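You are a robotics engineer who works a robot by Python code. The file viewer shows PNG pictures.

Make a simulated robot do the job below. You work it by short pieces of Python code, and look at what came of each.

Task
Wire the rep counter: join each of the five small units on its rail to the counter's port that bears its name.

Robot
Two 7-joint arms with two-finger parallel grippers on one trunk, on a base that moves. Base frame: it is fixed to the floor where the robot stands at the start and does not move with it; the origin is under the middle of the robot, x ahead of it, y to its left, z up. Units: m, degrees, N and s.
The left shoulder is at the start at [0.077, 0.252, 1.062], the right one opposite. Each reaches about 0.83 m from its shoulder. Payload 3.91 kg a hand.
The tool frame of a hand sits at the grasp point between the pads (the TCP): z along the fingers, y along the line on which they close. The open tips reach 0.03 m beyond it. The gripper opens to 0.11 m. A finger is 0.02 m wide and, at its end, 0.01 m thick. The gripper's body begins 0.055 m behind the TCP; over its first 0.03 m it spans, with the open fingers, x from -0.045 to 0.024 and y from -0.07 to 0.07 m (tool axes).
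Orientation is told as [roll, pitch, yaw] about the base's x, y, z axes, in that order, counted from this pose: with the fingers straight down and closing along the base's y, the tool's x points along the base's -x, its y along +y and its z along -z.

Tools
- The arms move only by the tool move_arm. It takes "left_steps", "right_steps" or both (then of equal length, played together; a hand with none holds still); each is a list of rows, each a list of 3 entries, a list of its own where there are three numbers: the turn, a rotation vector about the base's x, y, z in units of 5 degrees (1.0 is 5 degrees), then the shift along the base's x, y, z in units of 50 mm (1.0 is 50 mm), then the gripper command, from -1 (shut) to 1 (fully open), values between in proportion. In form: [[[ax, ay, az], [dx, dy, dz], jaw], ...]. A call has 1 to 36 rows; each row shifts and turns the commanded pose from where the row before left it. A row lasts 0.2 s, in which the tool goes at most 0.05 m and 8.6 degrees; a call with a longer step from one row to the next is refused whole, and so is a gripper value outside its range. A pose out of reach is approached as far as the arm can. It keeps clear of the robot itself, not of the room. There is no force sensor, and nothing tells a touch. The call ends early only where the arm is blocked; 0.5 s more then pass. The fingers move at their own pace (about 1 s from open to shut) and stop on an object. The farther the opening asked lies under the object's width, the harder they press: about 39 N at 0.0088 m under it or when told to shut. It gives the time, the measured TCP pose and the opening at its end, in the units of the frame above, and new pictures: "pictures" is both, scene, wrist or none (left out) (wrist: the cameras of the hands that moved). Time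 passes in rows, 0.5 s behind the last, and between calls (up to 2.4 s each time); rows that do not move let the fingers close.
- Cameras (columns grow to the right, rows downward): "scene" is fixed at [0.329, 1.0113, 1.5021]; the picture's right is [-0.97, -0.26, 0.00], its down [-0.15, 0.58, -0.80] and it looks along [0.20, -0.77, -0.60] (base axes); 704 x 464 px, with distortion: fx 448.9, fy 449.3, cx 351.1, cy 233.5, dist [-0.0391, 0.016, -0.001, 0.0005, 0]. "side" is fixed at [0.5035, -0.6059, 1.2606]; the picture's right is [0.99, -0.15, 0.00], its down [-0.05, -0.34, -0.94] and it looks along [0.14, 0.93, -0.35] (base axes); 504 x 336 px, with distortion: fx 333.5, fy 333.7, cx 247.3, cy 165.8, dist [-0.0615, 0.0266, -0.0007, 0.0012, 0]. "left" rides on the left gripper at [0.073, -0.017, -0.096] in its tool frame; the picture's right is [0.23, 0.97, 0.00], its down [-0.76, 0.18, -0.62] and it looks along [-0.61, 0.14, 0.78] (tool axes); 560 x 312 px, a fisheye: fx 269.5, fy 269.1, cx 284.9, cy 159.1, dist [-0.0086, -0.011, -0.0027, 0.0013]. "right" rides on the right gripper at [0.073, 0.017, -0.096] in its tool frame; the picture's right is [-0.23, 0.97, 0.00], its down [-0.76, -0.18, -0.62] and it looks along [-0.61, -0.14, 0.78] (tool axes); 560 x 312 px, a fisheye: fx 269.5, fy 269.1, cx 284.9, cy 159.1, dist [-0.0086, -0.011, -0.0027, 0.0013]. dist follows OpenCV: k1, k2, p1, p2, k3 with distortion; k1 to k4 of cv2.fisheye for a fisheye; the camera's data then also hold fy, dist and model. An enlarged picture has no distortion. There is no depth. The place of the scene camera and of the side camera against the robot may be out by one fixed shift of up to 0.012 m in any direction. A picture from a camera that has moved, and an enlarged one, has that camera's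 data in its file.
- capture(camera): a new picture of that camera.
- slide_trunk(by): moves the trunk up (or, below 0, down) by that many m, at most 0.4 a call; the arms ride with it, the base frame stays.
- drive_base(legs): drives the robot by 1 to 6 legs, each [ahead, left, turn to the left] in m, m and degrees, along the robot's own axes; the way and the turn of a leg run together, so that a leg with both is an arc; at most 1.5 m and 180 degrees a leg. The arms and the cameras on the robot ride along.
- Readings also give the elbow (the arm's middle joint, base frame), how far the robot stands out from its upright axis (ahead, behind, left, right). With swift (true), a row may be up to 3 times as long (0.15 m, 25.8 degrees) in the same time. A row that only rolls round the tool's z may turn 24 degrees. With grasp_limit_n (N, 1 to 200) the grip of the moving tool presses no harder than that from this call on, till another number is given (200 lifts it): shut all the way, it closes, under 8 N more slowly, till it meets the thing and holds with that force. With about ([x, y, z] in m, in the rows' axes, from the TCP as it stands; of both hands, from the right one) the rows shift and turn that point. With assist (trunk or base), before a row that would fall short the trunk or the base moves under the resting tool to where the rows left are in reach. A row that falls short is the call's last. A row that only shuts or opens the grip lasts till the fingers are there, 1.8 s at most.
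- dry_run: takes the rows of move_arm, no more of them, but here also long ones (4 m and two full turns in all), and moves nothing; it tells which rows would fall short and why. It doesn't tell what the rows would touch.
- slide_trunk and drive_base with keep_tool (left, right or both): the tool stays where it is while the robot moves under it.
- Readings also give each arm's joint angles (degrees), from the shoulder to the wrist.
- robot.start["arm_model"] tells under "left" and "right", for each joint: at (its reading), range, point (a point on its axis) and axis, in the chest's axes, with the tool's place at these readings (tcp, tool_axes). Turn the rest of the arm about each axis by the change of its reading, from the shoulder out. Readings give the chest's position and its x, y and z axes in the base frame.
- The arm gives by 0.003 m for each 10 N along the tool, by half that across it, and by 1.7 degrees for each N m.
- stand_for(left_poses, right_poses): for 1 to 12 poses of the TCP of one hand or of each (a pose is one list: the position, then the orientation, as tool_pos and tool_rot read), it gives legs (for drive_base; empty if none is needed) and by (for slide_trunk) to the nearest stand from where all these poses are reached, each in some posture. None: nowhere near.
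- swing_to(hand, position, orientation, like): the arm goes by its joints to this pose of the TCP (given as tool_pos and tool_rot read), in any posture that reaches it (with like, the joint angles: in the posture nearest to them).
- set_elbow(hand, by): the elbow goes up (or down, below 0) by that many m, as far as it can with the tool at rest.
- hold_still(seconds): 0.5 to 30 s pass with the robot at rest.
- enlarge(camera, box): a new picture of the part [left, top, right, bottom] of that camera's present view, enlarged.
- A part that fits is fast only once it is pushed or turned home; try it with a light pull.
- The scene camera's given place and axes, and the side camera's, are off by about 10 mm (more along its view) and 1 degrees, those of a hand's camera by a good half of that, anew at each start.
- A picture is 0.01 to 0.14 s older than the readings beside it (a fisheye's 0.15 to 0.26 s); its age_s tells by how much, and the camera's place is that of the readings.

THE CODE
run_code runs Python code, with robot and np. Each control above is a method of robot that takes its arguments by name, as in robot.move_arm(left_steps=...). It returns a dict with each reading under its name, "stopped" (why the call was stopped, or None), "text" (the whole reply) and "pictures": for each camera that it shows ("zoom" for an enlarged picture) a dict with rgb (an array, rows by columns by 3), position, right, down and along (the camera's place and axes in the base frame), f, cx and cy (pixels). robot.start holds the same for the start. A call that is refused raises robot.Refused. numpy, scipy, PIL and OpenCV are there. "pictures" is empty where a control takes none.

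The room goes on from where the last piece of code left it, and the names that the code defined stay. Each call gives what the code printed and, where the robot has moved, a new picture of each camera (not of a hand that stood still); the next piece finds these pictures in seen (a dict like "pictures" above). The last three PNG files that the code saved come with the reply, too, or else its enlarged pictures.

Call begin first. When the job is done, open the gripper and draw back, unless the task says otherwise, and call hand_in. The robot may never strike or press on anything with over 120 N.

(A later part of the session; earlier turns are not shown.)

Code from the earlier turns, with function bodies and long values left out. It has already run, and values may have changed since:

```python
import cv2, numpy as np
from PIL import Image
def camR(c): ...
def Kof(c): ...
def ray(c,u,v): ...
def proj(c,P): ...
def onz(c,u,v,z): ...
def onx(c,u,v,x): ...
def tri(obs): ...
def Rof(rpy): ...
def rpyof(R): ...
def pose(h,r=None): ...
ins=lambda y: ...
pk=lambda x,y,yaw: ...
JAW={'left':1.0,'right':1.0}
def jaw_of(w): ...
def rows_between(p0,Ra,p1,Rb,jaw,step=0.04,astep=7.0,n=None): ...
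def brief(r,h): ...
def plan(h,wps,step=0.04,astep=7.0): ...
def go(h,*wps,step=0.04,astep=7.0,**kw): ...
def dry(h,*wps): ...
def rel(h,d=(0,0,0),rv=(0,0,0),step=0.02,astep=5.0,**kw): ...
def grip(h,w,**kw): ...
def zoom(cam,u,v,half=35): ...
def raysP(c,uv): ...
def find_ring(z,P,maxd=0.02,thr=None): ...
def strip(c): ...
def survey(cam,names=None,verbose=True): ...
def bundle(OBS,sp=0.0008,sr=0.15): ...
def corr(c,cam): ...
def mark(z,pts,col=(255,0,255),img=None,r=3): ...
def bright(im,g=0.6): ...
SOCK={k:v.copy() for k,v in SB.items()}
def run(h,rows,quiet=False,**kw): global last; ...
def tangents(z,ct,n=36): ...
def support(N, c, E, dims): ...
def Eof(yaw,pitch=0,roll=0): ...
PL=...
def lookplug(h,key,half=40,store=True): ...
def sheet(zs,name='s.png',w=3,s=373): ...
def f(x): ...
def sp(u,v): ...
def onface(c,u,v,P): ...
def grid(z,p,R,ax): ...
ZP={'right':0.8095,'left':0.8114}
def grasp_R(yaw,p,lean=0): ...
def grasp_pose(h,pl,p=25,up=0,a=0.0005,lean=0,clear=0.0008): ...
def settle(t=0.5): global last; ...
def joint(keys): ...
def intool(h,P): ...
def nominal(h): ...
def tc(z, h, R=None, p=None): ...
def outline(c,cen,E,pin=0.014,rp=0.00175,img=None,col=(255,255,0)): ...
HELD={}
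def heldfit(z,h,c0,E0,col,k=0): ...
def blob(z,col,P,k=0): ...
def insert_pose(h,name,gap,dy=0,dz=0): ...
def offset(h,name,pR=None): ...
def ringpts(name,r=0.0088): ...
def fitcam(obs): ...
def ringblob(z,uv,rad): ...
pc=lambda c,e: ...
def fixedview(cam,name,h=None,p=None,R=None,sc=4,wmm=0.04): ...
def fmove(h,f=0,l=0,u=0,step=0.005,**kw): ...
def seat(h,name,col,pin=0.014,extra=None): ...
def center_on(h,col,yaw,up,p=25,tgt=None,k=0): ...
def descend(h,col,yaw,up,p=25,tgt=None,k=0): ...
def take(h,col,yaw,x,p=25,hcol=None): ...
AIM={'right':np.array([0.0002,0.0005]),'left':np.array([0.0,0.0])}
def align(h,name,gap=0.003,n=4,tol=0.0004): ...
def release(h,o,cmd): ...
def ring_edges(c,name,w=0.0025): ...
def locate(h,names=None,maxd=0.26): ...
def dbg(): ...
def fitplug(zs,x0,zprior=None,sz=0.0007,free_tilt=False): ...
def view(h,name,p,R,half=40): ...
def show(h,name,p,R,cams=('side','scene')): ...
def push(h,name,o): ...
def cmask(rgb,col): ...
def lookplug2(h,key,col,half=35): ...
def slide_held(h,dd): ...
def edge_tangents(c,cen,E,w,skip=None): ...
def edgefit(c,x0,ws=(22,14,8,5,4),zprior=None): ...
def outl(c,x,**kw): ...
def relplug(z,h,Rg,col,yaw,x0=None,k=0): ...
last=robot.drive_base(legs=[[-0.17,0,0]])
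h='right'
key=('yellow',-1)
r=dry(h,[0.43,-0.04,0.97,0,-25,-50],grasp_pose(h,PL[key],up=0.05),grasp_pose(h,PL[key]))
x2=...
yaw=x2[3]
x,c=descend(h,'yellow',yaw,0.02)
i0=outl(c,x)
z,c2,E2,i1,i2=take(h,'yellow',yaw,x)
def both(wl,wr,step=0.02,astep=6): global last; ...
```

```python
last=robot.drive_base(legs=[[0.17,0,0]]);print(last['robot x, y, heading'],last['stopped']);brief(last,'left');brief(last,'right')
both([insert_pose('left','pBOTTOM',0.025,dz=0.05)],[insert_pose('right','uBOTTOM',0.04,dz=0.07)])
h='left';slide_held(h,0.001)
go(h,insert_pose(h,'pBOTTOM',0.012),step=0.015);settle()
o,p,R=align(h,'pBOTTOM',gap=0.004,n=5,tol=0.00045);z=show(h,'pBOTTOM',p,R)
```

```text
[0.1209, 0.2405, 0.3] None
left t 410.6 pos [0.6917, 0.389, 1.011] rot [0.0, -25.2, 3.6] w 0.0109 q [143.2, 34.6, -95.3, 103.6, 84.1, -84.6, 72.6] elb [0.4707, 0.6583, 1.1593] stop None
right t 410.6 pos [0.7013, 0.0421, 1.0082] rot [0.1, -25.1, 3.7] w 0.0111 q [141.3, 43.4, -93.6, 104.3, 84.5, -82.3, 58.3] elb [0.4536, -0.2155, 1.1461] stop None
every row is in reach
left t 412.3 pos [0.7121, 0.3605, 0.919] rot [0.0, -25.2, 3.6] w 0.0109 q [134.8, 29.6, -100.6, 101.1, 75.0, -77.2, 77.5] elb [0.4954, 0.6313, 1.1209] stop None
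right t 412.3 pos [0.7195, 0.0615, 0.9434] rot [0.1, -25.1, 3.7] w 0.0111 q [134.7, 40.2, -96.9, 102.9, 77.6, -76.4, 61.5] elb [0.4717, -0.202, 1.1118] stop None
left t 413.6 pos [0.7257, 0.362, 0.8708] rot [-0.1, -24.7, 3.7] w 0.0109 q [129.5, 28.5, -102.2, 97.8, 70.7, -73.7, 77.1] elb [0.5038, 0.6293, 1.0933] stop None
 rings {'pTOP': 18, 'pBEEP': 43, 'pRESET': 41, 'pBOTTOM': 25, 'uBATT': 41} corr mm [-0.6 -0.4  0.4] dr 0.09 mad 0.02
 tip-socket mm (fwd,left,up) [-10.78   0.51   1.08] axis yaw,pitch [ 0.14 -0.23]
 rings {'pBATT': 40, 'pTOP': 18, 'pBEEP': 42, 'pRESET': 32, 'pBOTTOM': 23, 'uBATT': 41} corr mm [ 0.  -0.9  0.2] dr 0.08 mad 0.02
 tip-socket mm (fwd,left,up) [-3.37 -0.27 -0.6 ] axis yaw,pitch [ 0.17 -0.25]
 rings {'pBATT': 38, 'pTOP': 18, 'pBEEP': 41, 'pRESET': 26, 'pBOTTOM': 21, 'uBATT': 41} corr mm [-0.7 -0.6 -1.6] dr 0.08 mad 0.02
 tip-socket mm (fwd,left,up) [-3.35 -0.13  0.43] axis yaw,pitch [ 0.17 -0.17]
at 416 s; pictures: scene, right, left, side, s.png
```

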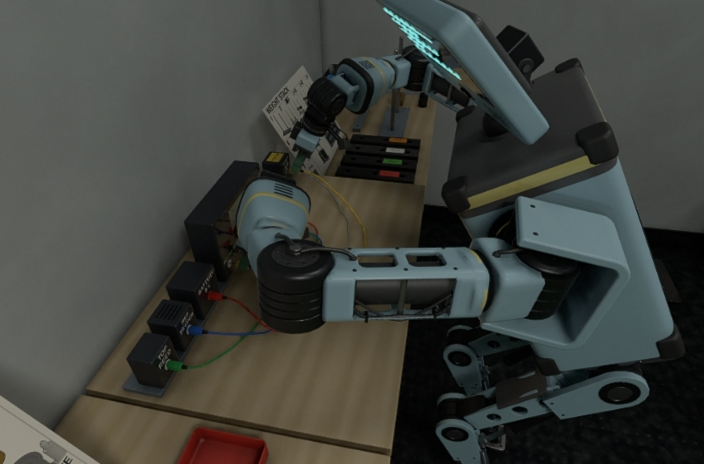

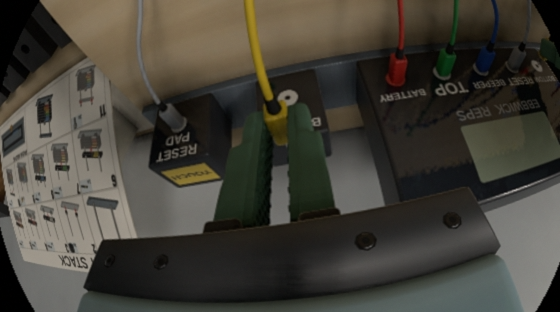

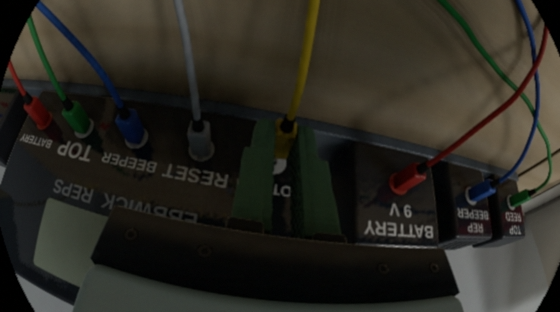

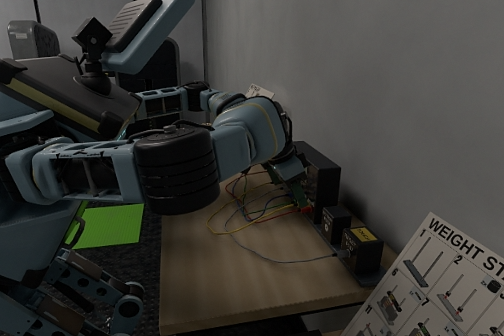

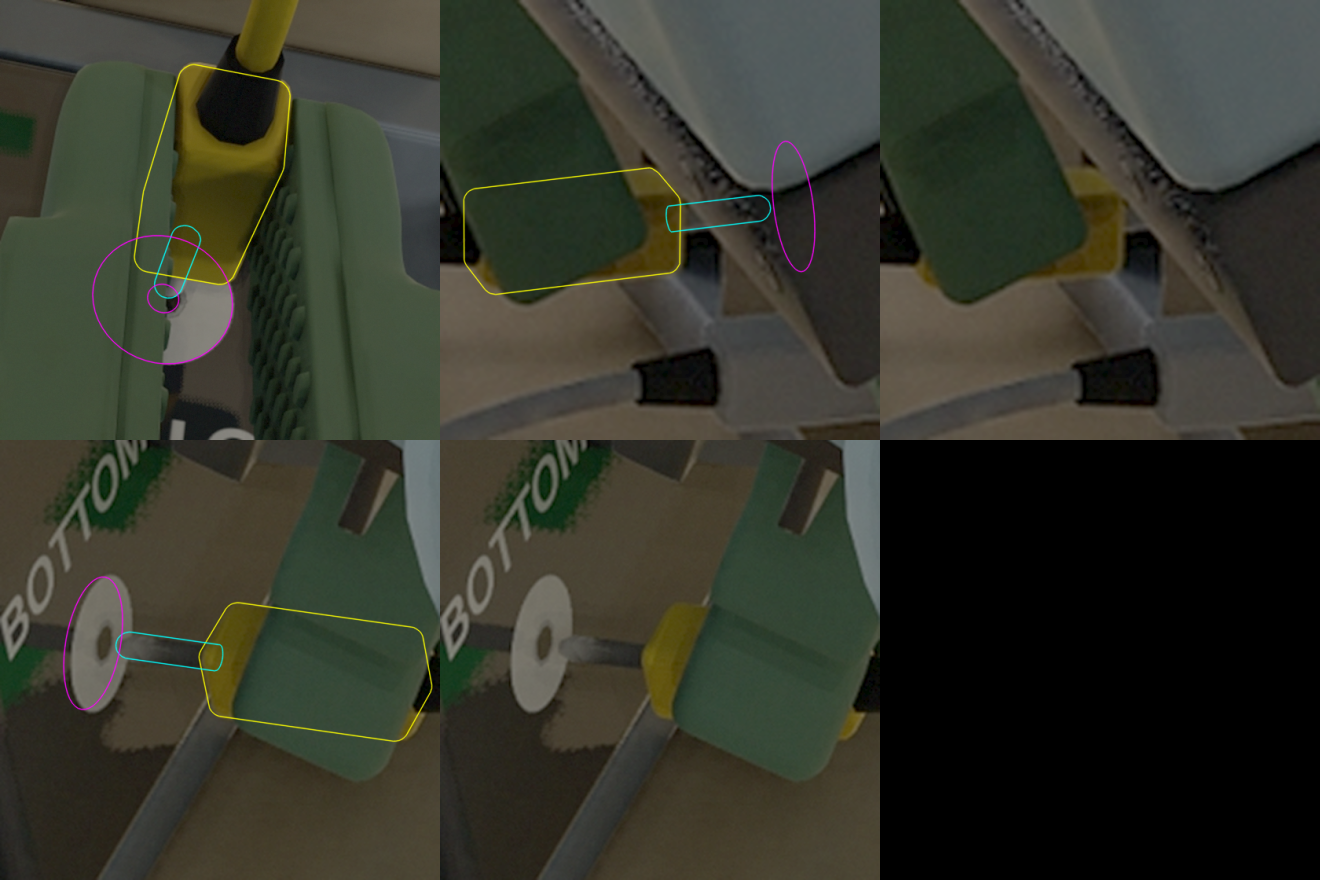

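```python
o,p,R,cmd=push(h,'pBOTTOM',o)
z=show(h,'pBOTTOM',p,R,cams=('scene',))
```

```text
rings {'pBATT': 33, 'pTOP': 18, 'pBEEP': 42, 'pRESET': 32, 'pBOTTOM': 22, 'uBATT': 41} corr mm [0.  0.3 0. ] dr 0.09 mad 0.02
 tip-socket mm (fwd,left,up) [ 2.61 -0.42  0.38] axis yaw,pitch [ 0.11 -0.13]
 rings {'pBATT': 40, 'pTOP': 18, 'pBEEP': 42, 'pRESET': 40, 'pBOTTOM': 16, 'uBATT': 41} corr mm [-0.6 -0.4 -0.5] dr 0.09 mad 0.02
 tip-socket mm (fwd,left,up) [ 5.99 -0.33  0.39] axis yaw,pitch [-0.01 -0.34]
  cmd 7.5
 rings {'pBATT': 36, 'pTOP': 20, 'pBEEP': 44, 'pRESET': 41, 'pBOTTOM': 17, 'uBATT': 41} corr mm [-0.6 -0.7 -0.7] dr 0.08 mad 0.02
 tip-socket mm (fwd,left,up) [ 7.62 -0.33  0.39] axis yaw,pitch [-0.02 -0.71]
  cmd 11.5
 rings {'pTOP': 19, 'pBEEP': 41, 'pRESET': 29, 'pBOTTOM': 14, 'uBATT': 41} corr mm [-0.9 -0.9  0.4] dr 0.08 mad 0.02
 tip-socket mm (fwd,left,up) [ 8.83 -0.3   0.37] axis yaw,pitch [-0.05 -0.71]
  cmd 14.0
 rings {'pTOP': 22, 'pBEEP': 41, 'pRESET': 28, 'pBOTTOM': 15, 'uBATT': 41} corr mm [-0.4 -0.  -0.8] dr 0.08 mad 0.02
 tip-socket mm (fwd,left,up) [12.05 -0.27  0.37] axis yaw,pitch [-0.1 -0.7]
  cmd 16.5
 rings {'pTOP': 22, 'pBEEP': 43, 'pRESET': 16, 'uBATT': 41} corr mm [-0.   0.5 -0.3] dr 0.08 mad 0.02
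 tip-socket mm (fwd,left,up) [13.17 -0.28  0.3 ] axis yaw,pitch [-0.1 -0.9]
  cmd 19.0
 rings {'pTOP': 21, 'pBEEP': 44, 'pRESET': 24, 'uBATT': 41} corr mm [-0.   0.5 -0.2] dr 0.08 mad 0.02
 tip-socket mm (fwd,left,up) [13.18 -0.28  0.28] axis yaw,pitch [-0.12 -0.97]
  cmd 21.5
at 425 s; pictures: scene, left, side, s.png
```

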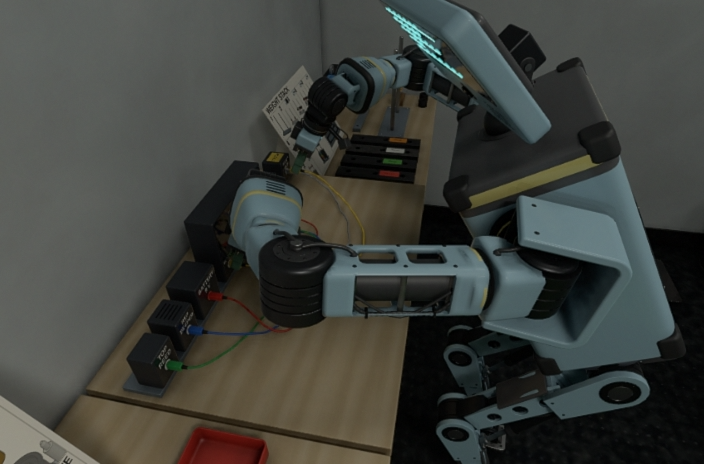

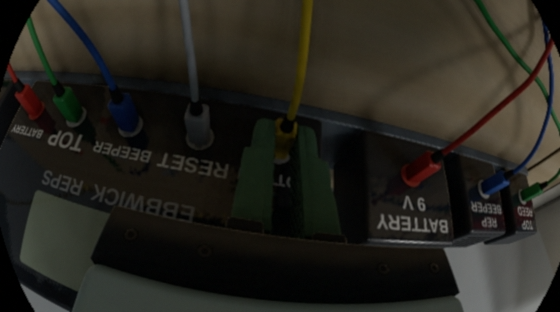

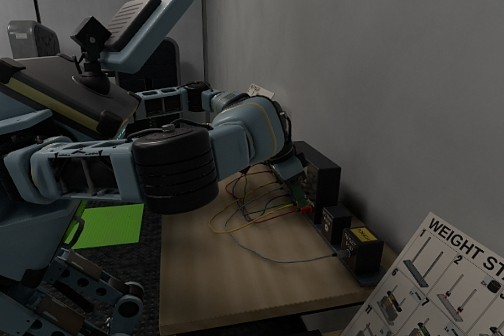

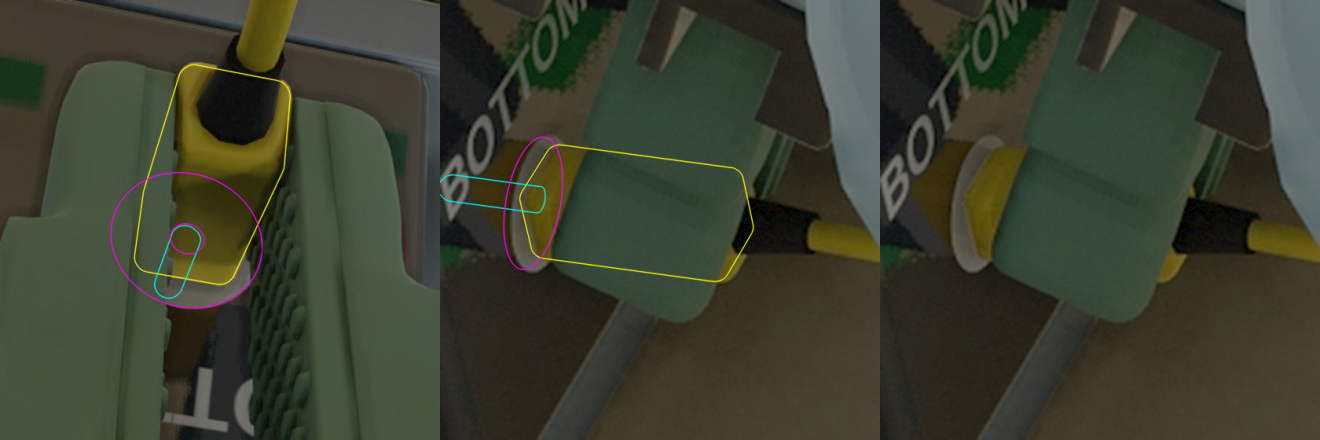

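```python
release(h,o,cmd)
go(h,[0.69,0.38,0.98,0,-25,3.6],[0.56,0.60,1.06,0,-25,0])
h='right';AIM['right']=np.array([0,0.0004])
go(h,insert_pose(h,'uBOTTOM',0.025,dz=0.03),insert_pose(h,'uBOTTOM',0.012),step=0.015);settle()
o,p,R=align(h,'uBOTTOM',gap=0.004,n=5,tol=0.00045);z=show(h,'uBOTTOM',p,R)
```

```text
left t 426.8 pos [0.7478, 0.3652, 0.8704] rot [-0.4, -24.8, 3.6] w 0.0276 q [128.6, 27.0, -102.0, 91.9, 71.5, -71.9, 72.9] elb [0.5077, 0.6191, 1.0903] stop None
left t 428.5 pos [0.7408, 0.3633, 0.9207] rot [-0.2, -24.7, 3.5] w 0.0276 q [133.0, 27.8, -99.7, 93.6, 75.7, -75.9, 71.8] elb [0.5008, 0.6194, 1.1166] stop None
left t 431.5 pos [0.5588, 0.5989, 1.0616] rot [0.5, -25.1, -0.2] w 0.0276 q [150.6, 76.9, -86.7, 126.1, 94.2, -94.9, 49.1] elb [0.286, 0.8089, 1.1149] stop None
right t 433.7 pos [0.7439, 0.0643, 0.871] rot [0.1, -25.1, 3.6] w 0.0106 q [126.4, 37.5, -98.9, 97.3, 70.7, -70.0, 61.1] elb [0.4869, -0.1897, 1.0779] stop None
 rings {'uRESET': 44, 'uBOTTOM': 32, 'pBATT': 46, 'pTOP': 27, 'pBEEP': 40} corr mm [0.5 1.9 0.5] dr 0.05 mad 0.01
 tip-socket mm (fwd,left,up) [-13.23   2.42   0.18] axis yaw,pitch [-0.02 -0.1 ]
 rings {'uRESET': 45, 'uBOTTOM': 19, 'pBATT': 47, 'pTOP': 26, 'pBEEP': 33} corr mm [ 0.2 -0.9 -0.4] dr 0.05 mad 0.03
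 tip-socket mm (fwd,left,up) [-4.3  -0.06  1.2 ] axis yaw,pitch [ 0.01 -0.09]
 rings {'uRESET': 42, 'uBOTTOM': 19, 'pBATT': 47, 'pTOP': 26, 'pBEEP': 34} corr mm [ 0.2 -1.  -0.6] dr 0.05 mad 0.02
 tip-socket mm (fwd,left,up) [-4.3  -0.29  1.17] axis yaw,pitch [-0.01 -0.11]
 rings {'uRESET': 43, 'uBOTTOM': 23, 'pBATT': 47, 'pTOP': 27, 'pBEEP': 40} corr mm [-0.3 -0.3 -0.6] dr 0.06 mad 0.02
 tip-socket mm (fwd,left,up) [-3.59  0.85  0.08] axis yaw,pitch [-0.02 -0.09]
 rings {'uRESET': 41, 'uBOTTOM': 21, 'pBATT': 47, 'pTOP': 25, 'pBEEP': 40} corr mm [-0.3 -0.3 -0.3] dr 0.06 mad 0.02
 tip-socket mm (fwd,left,up) [-3.41 -0.1  -0.01] axis yaw,pitch [-0.03 -0.23]
at 438 s; pictures: scene, right, left, side, s.png
```

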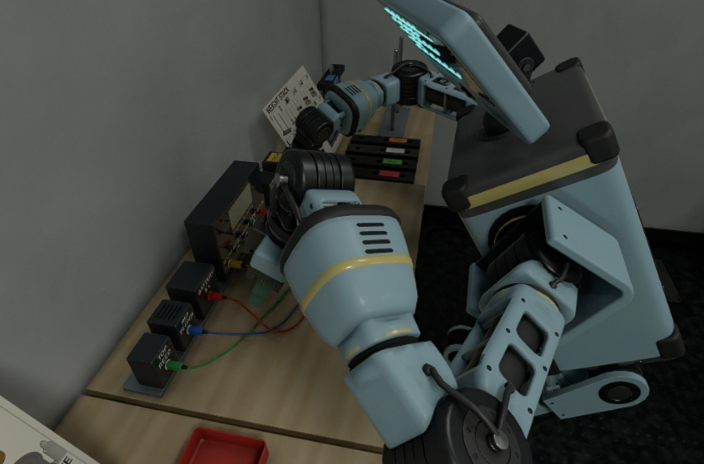

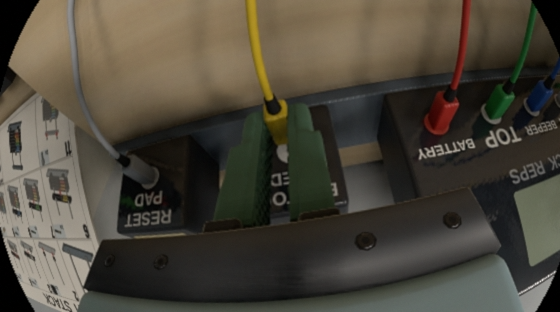

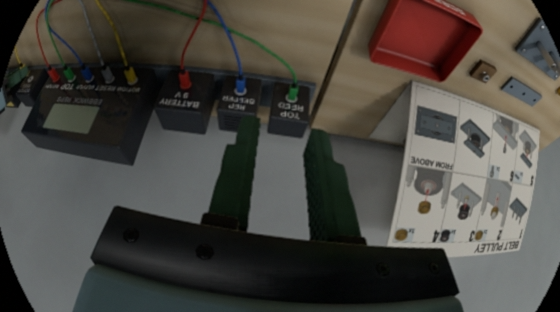

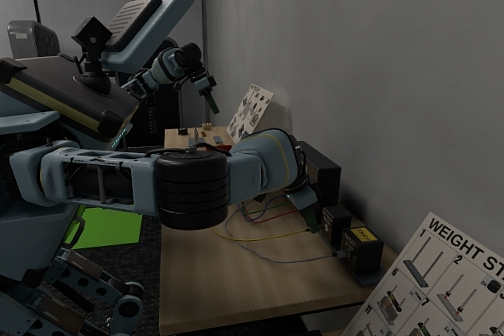

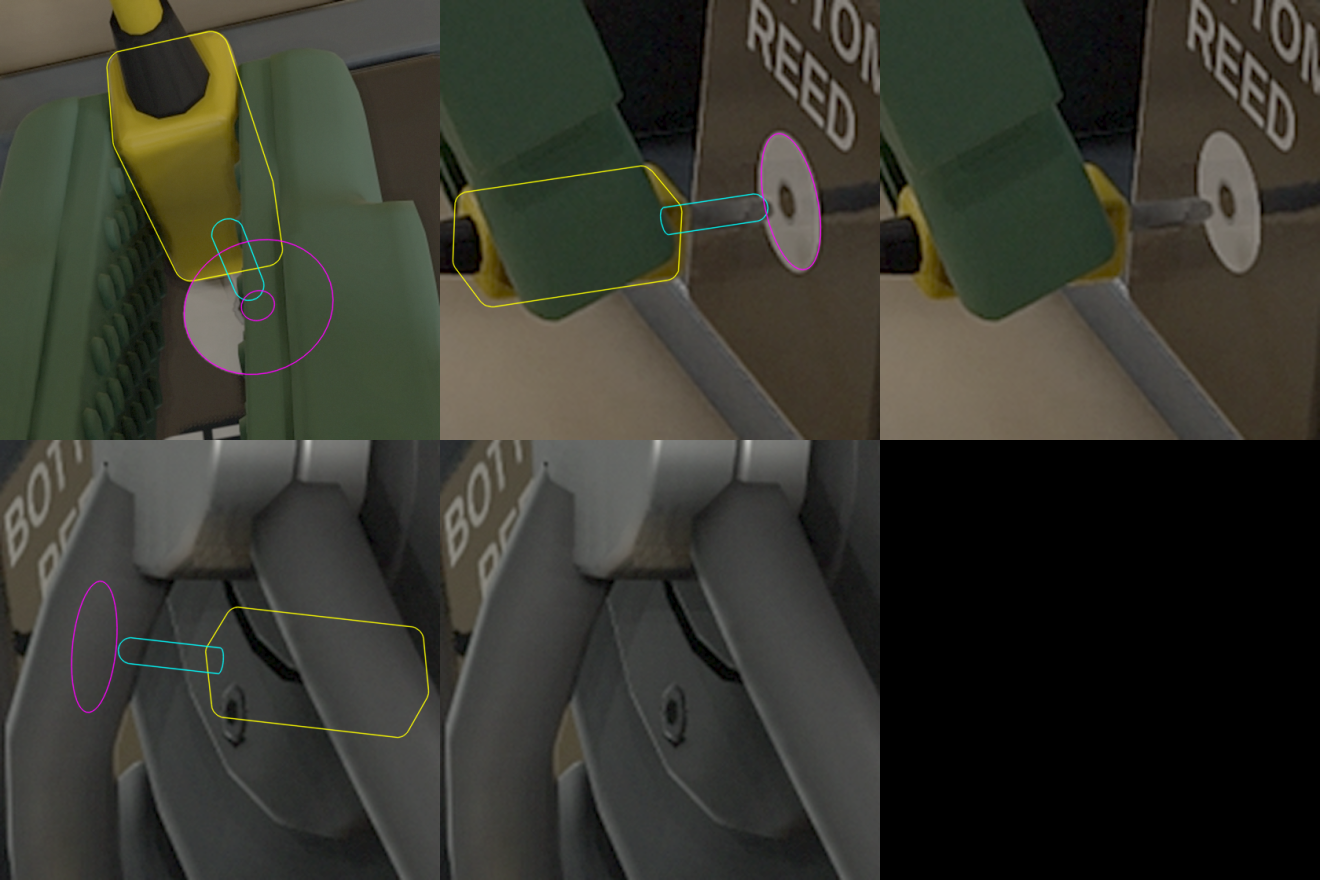

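```python
o,p,R,cmd=push(h,'uBOTTOM',o)
z=show(h,'uBOTTOM',p,R,cams=('side',))
```

```text
rings {'uRESET': 45, 'uBOTTOM': 19, 'pBATT': 47, 'pTOP': 26, 'pBEEP': 40} corr mm [ 1.  1. -0.] dr 0.06 mad 0.02
 tip-socket mm (fwd,left,up) [ 2.28 -0.    0.68] axis yaw,pitch [ 0.12 -0.13]
 rings {'uRESET': 39, 'uBOTTOM': 17, 'pBATT': 46, 'pTOP': 26} corr mm [ 0.3  0.  -0.9] dr 0.05 mad 0.02
 tip-socket mm (fwd,left,up) [ 5.63 -0.04  0.67] axis yaw,pitch [-0.06 -0.3 ]
  cmd 7.5
 rings {'uRESET': 37, 'uBOTTOM': 15, 'pBATT': 46, 'pTOP': 26} corr mm [-0.2 -0.3 -0.7] dr 0.05 mad 0.02
 tip-socket mm (fwd,left,up) [ 7.69 -0.02  0.68] axis yaw,pitch [-0.12 -0.6 ]
  cmd 11.5
 rings {'uRESET': 43, 'pBATT': 48, 'pTOP': 26} corr mm [ 0.1 -0.7 -1.3] dr 0.05 mad 0.01
 tip-socket mm (fwd,left,up) [8.82 0.01 0.7 ] axis yaw,pitch [-0.16 -0.82]
  cmd 14.0
 rings {'uRESET': 39, 'pBATT': 47, 'pTOP': 26} corr mm [-0.1  0.9 -0.6] dr 0.05 mad 0.02
 tip-socket mm (fwd,left,up) [12.14 -0.01  0.64] axis yaw,pitch [-0.17 -0.74]
  cmd 16.5
 rings {'uRESET': 39, 'pBATT': 47, 'pTOP': 23} corr mm [-0.3  0.9  0.5] dr 0.05 mad 0.02
 tip-socket mm (fwd,left,up) [12.82 -0.02  0.61] axis yaw,pitch [-0.15 -0.91]
  cmd 19.0
at 446 s; pictures: scene, right, side, s.png
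```

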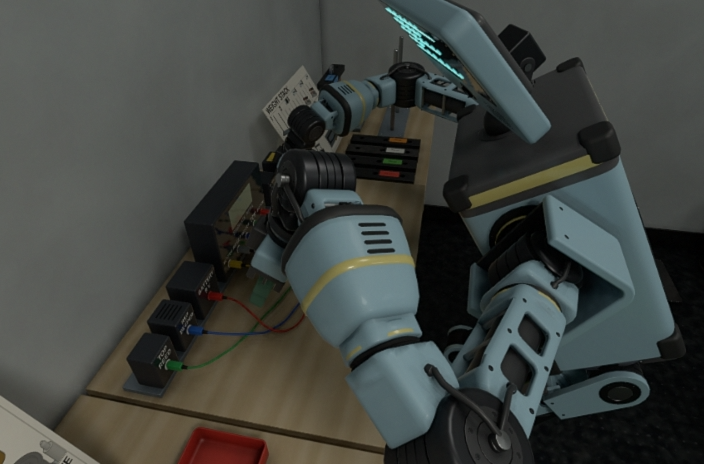

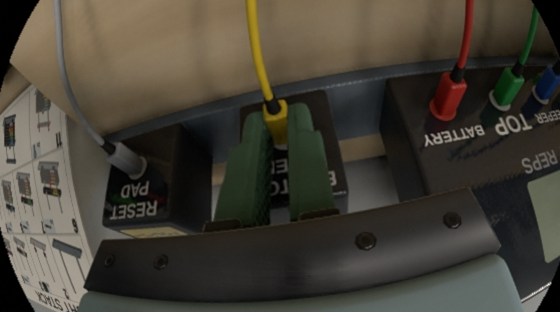

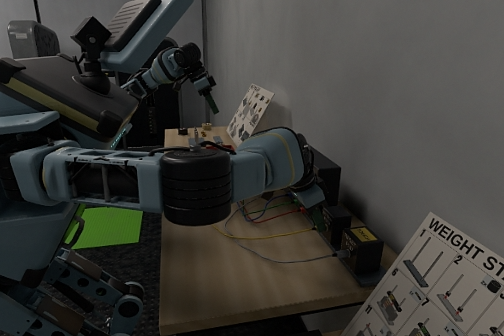

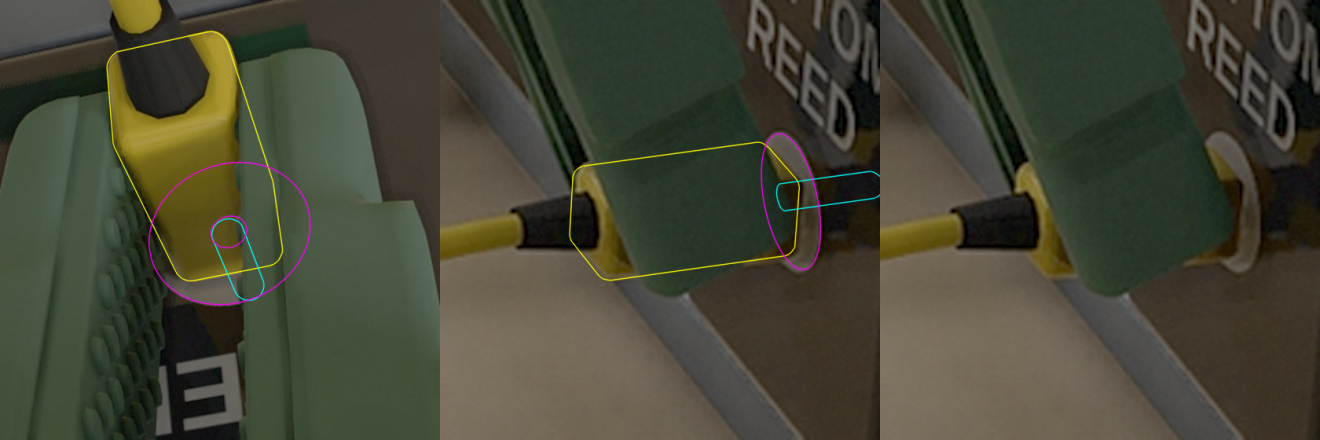

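```python
fmove(h,0.0012,step=0.002);cmd+=0.0012;o,p,R=offset(h,'uBOTTOM')
release(h,o,cmd)
go(h,[0.71,0.05,0.98,0,-25,3.6],[0.56,-0.06,1.07,0,-25,0])
grip('right',0.11);grip('left',0.11)
last=robot.drive_base(legs=[[-0.15,0,0]]);settle(5)
ims=[]
for k in SOCK:
    _,d=fixedview('side',k,wmm=0.032);im=bright(d['rgb']).copy();cv2.putText(im,k,(8,545),0,1.1,(255,255,0),2);ims.append(im)
sheet(ims,'a.png',w=5,s=300)
ims=[]
for k in SOCK:
    _,d=fixedview('scene',k,wmm=0.032);im=bright(d['rgb']).copy();cv2.putText(im,k,(8,545),0,1.1,(255,255,0),2);ims.append(im)
sheet(ims,'b.png',w=5,s=300)
z=robot.enlarge(camera='scene',box=[100,140,420,410])['pictures']['zoom'];Image.fromarray(cv2.resize(bright(z['rgb']),None,fx=1.6,fy=1.6,interpolation=cv2.INTER_CUBIC)).save('c.png')
```

```text
rings {'uRESET': 40, 'pBATT': 47, 'pTOP': 27} corr mm [ 0.5  0.3 -1.2] dr 0.05 mad 0.03
 tip-socket mm (fwd,left,up) [12.87 -0.01  0.61] axis yaw,pitch [-0.16 -0.99]
right t 449.3 pos [0.771, 0.0628, 0.8718] rot [-0.2, -24.7, 3.6] w 0.0276 q [126.5, 34.6, -99.1, 90.0, 72.9, -68.8, 56.7] elb [0.494, -0.1756, 1.0771] stop None
right t 451.1 pos [0.7627, 0.0616, 0.9209] rot [-0.1, -24.7, 3.5] w 0.0276 q [132.5, 35.7, -98.0, 92.1, 77.7, -73.0, 55.9] elb [0.4852, -0.1799, 1.1027] stop None
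right t 453.7 pos [0.5594, -0.0566, 1.0683] rot [-0.2, -25.2, 0.1] w 0.0276 q [152.8, 68.1, -86.2, 128.1, 96.6, -95.7, 60.5] elb [0.3325, -0.3063, 1.1347] stop None
right t 454.9 pos [0.559, -0.057, 1.0686] rot [-0.2, -25.2, 0.0] w 0.1095 q [152.8, 68.1, -86.2, 128.0, 96.6, -95.7, 60.4] elb [0.3318, -0.3099, 1.1357] stop None
left t 455.9 pos [0.5593, 0.5988, 1.0608] rot [0.6, -25.0, -0.1] w 0.11 q [151.3, 76.4, -86.2, 125.6, 94.7, -95.7, 49.2] elb [0.291, 0.808, 1.1094] stop None
at 463 s; pictures: scene, right, left, side, a.png, b.png, c.png
```

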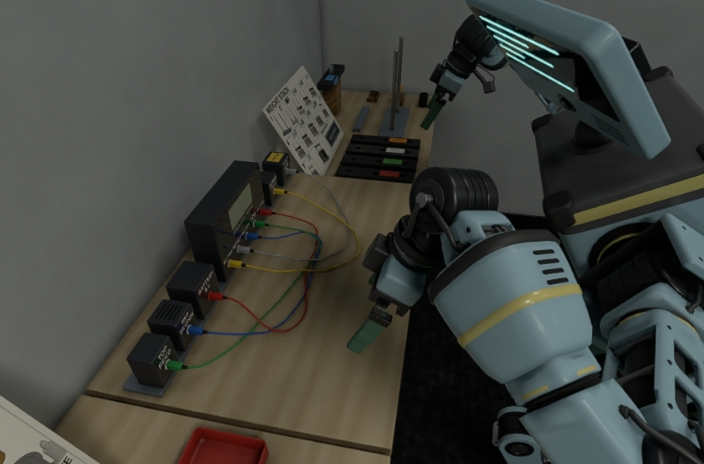

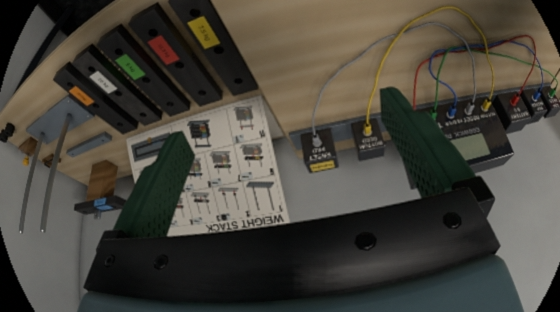

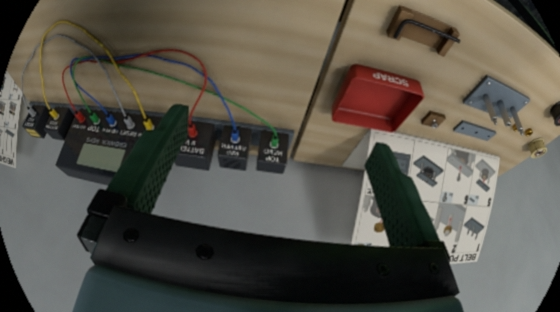

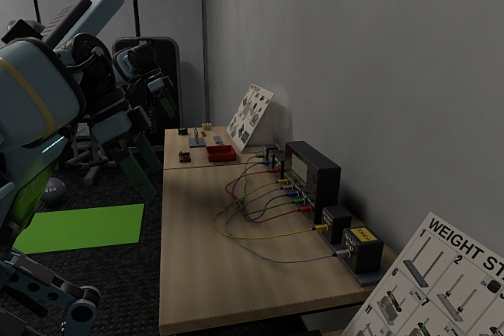

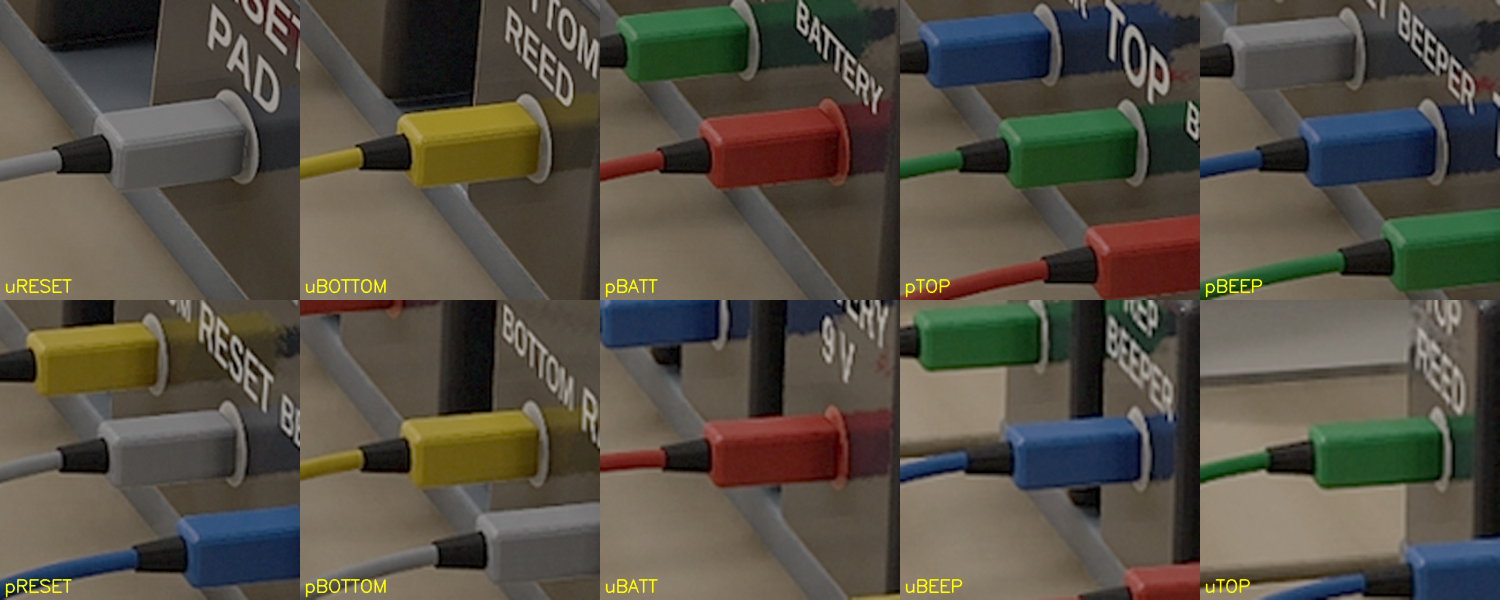

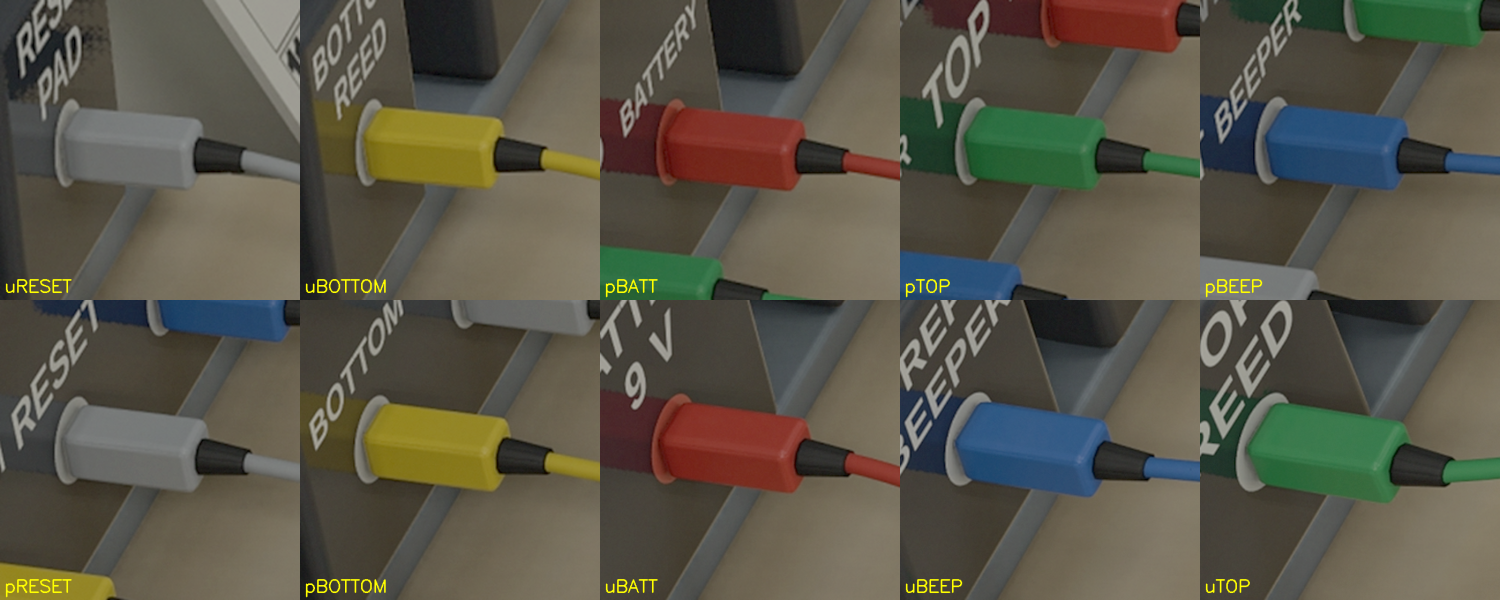

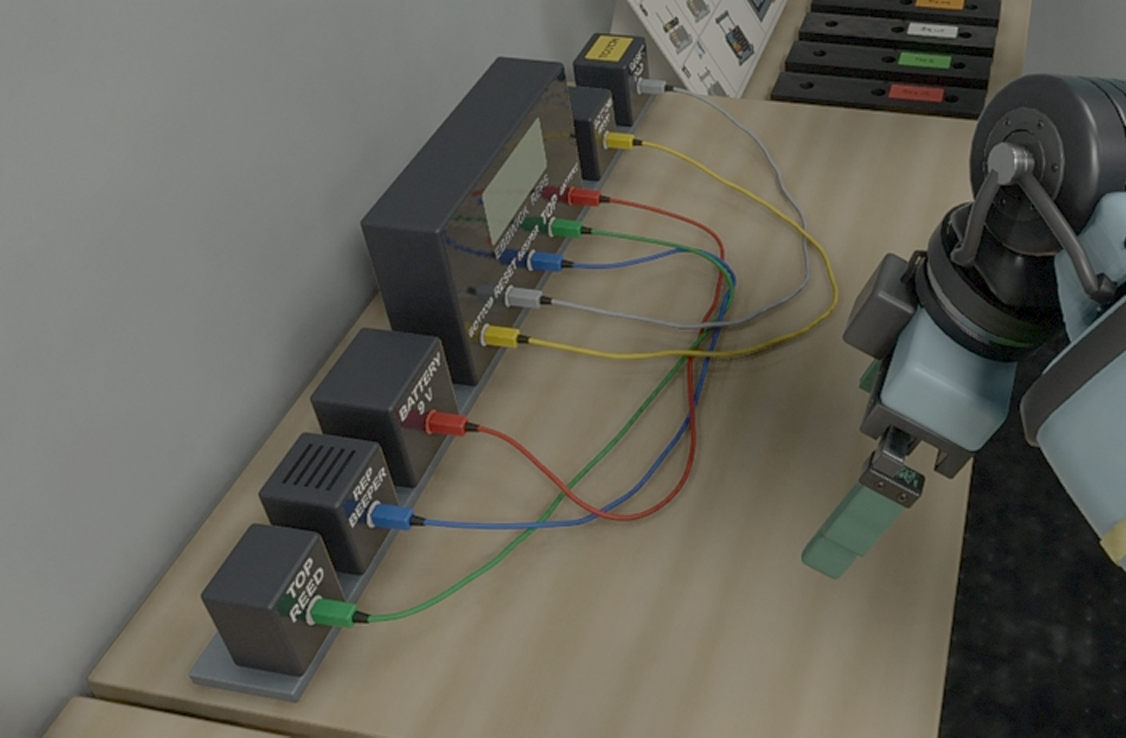

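Request:
hand_in()

```text
Handed in.
```

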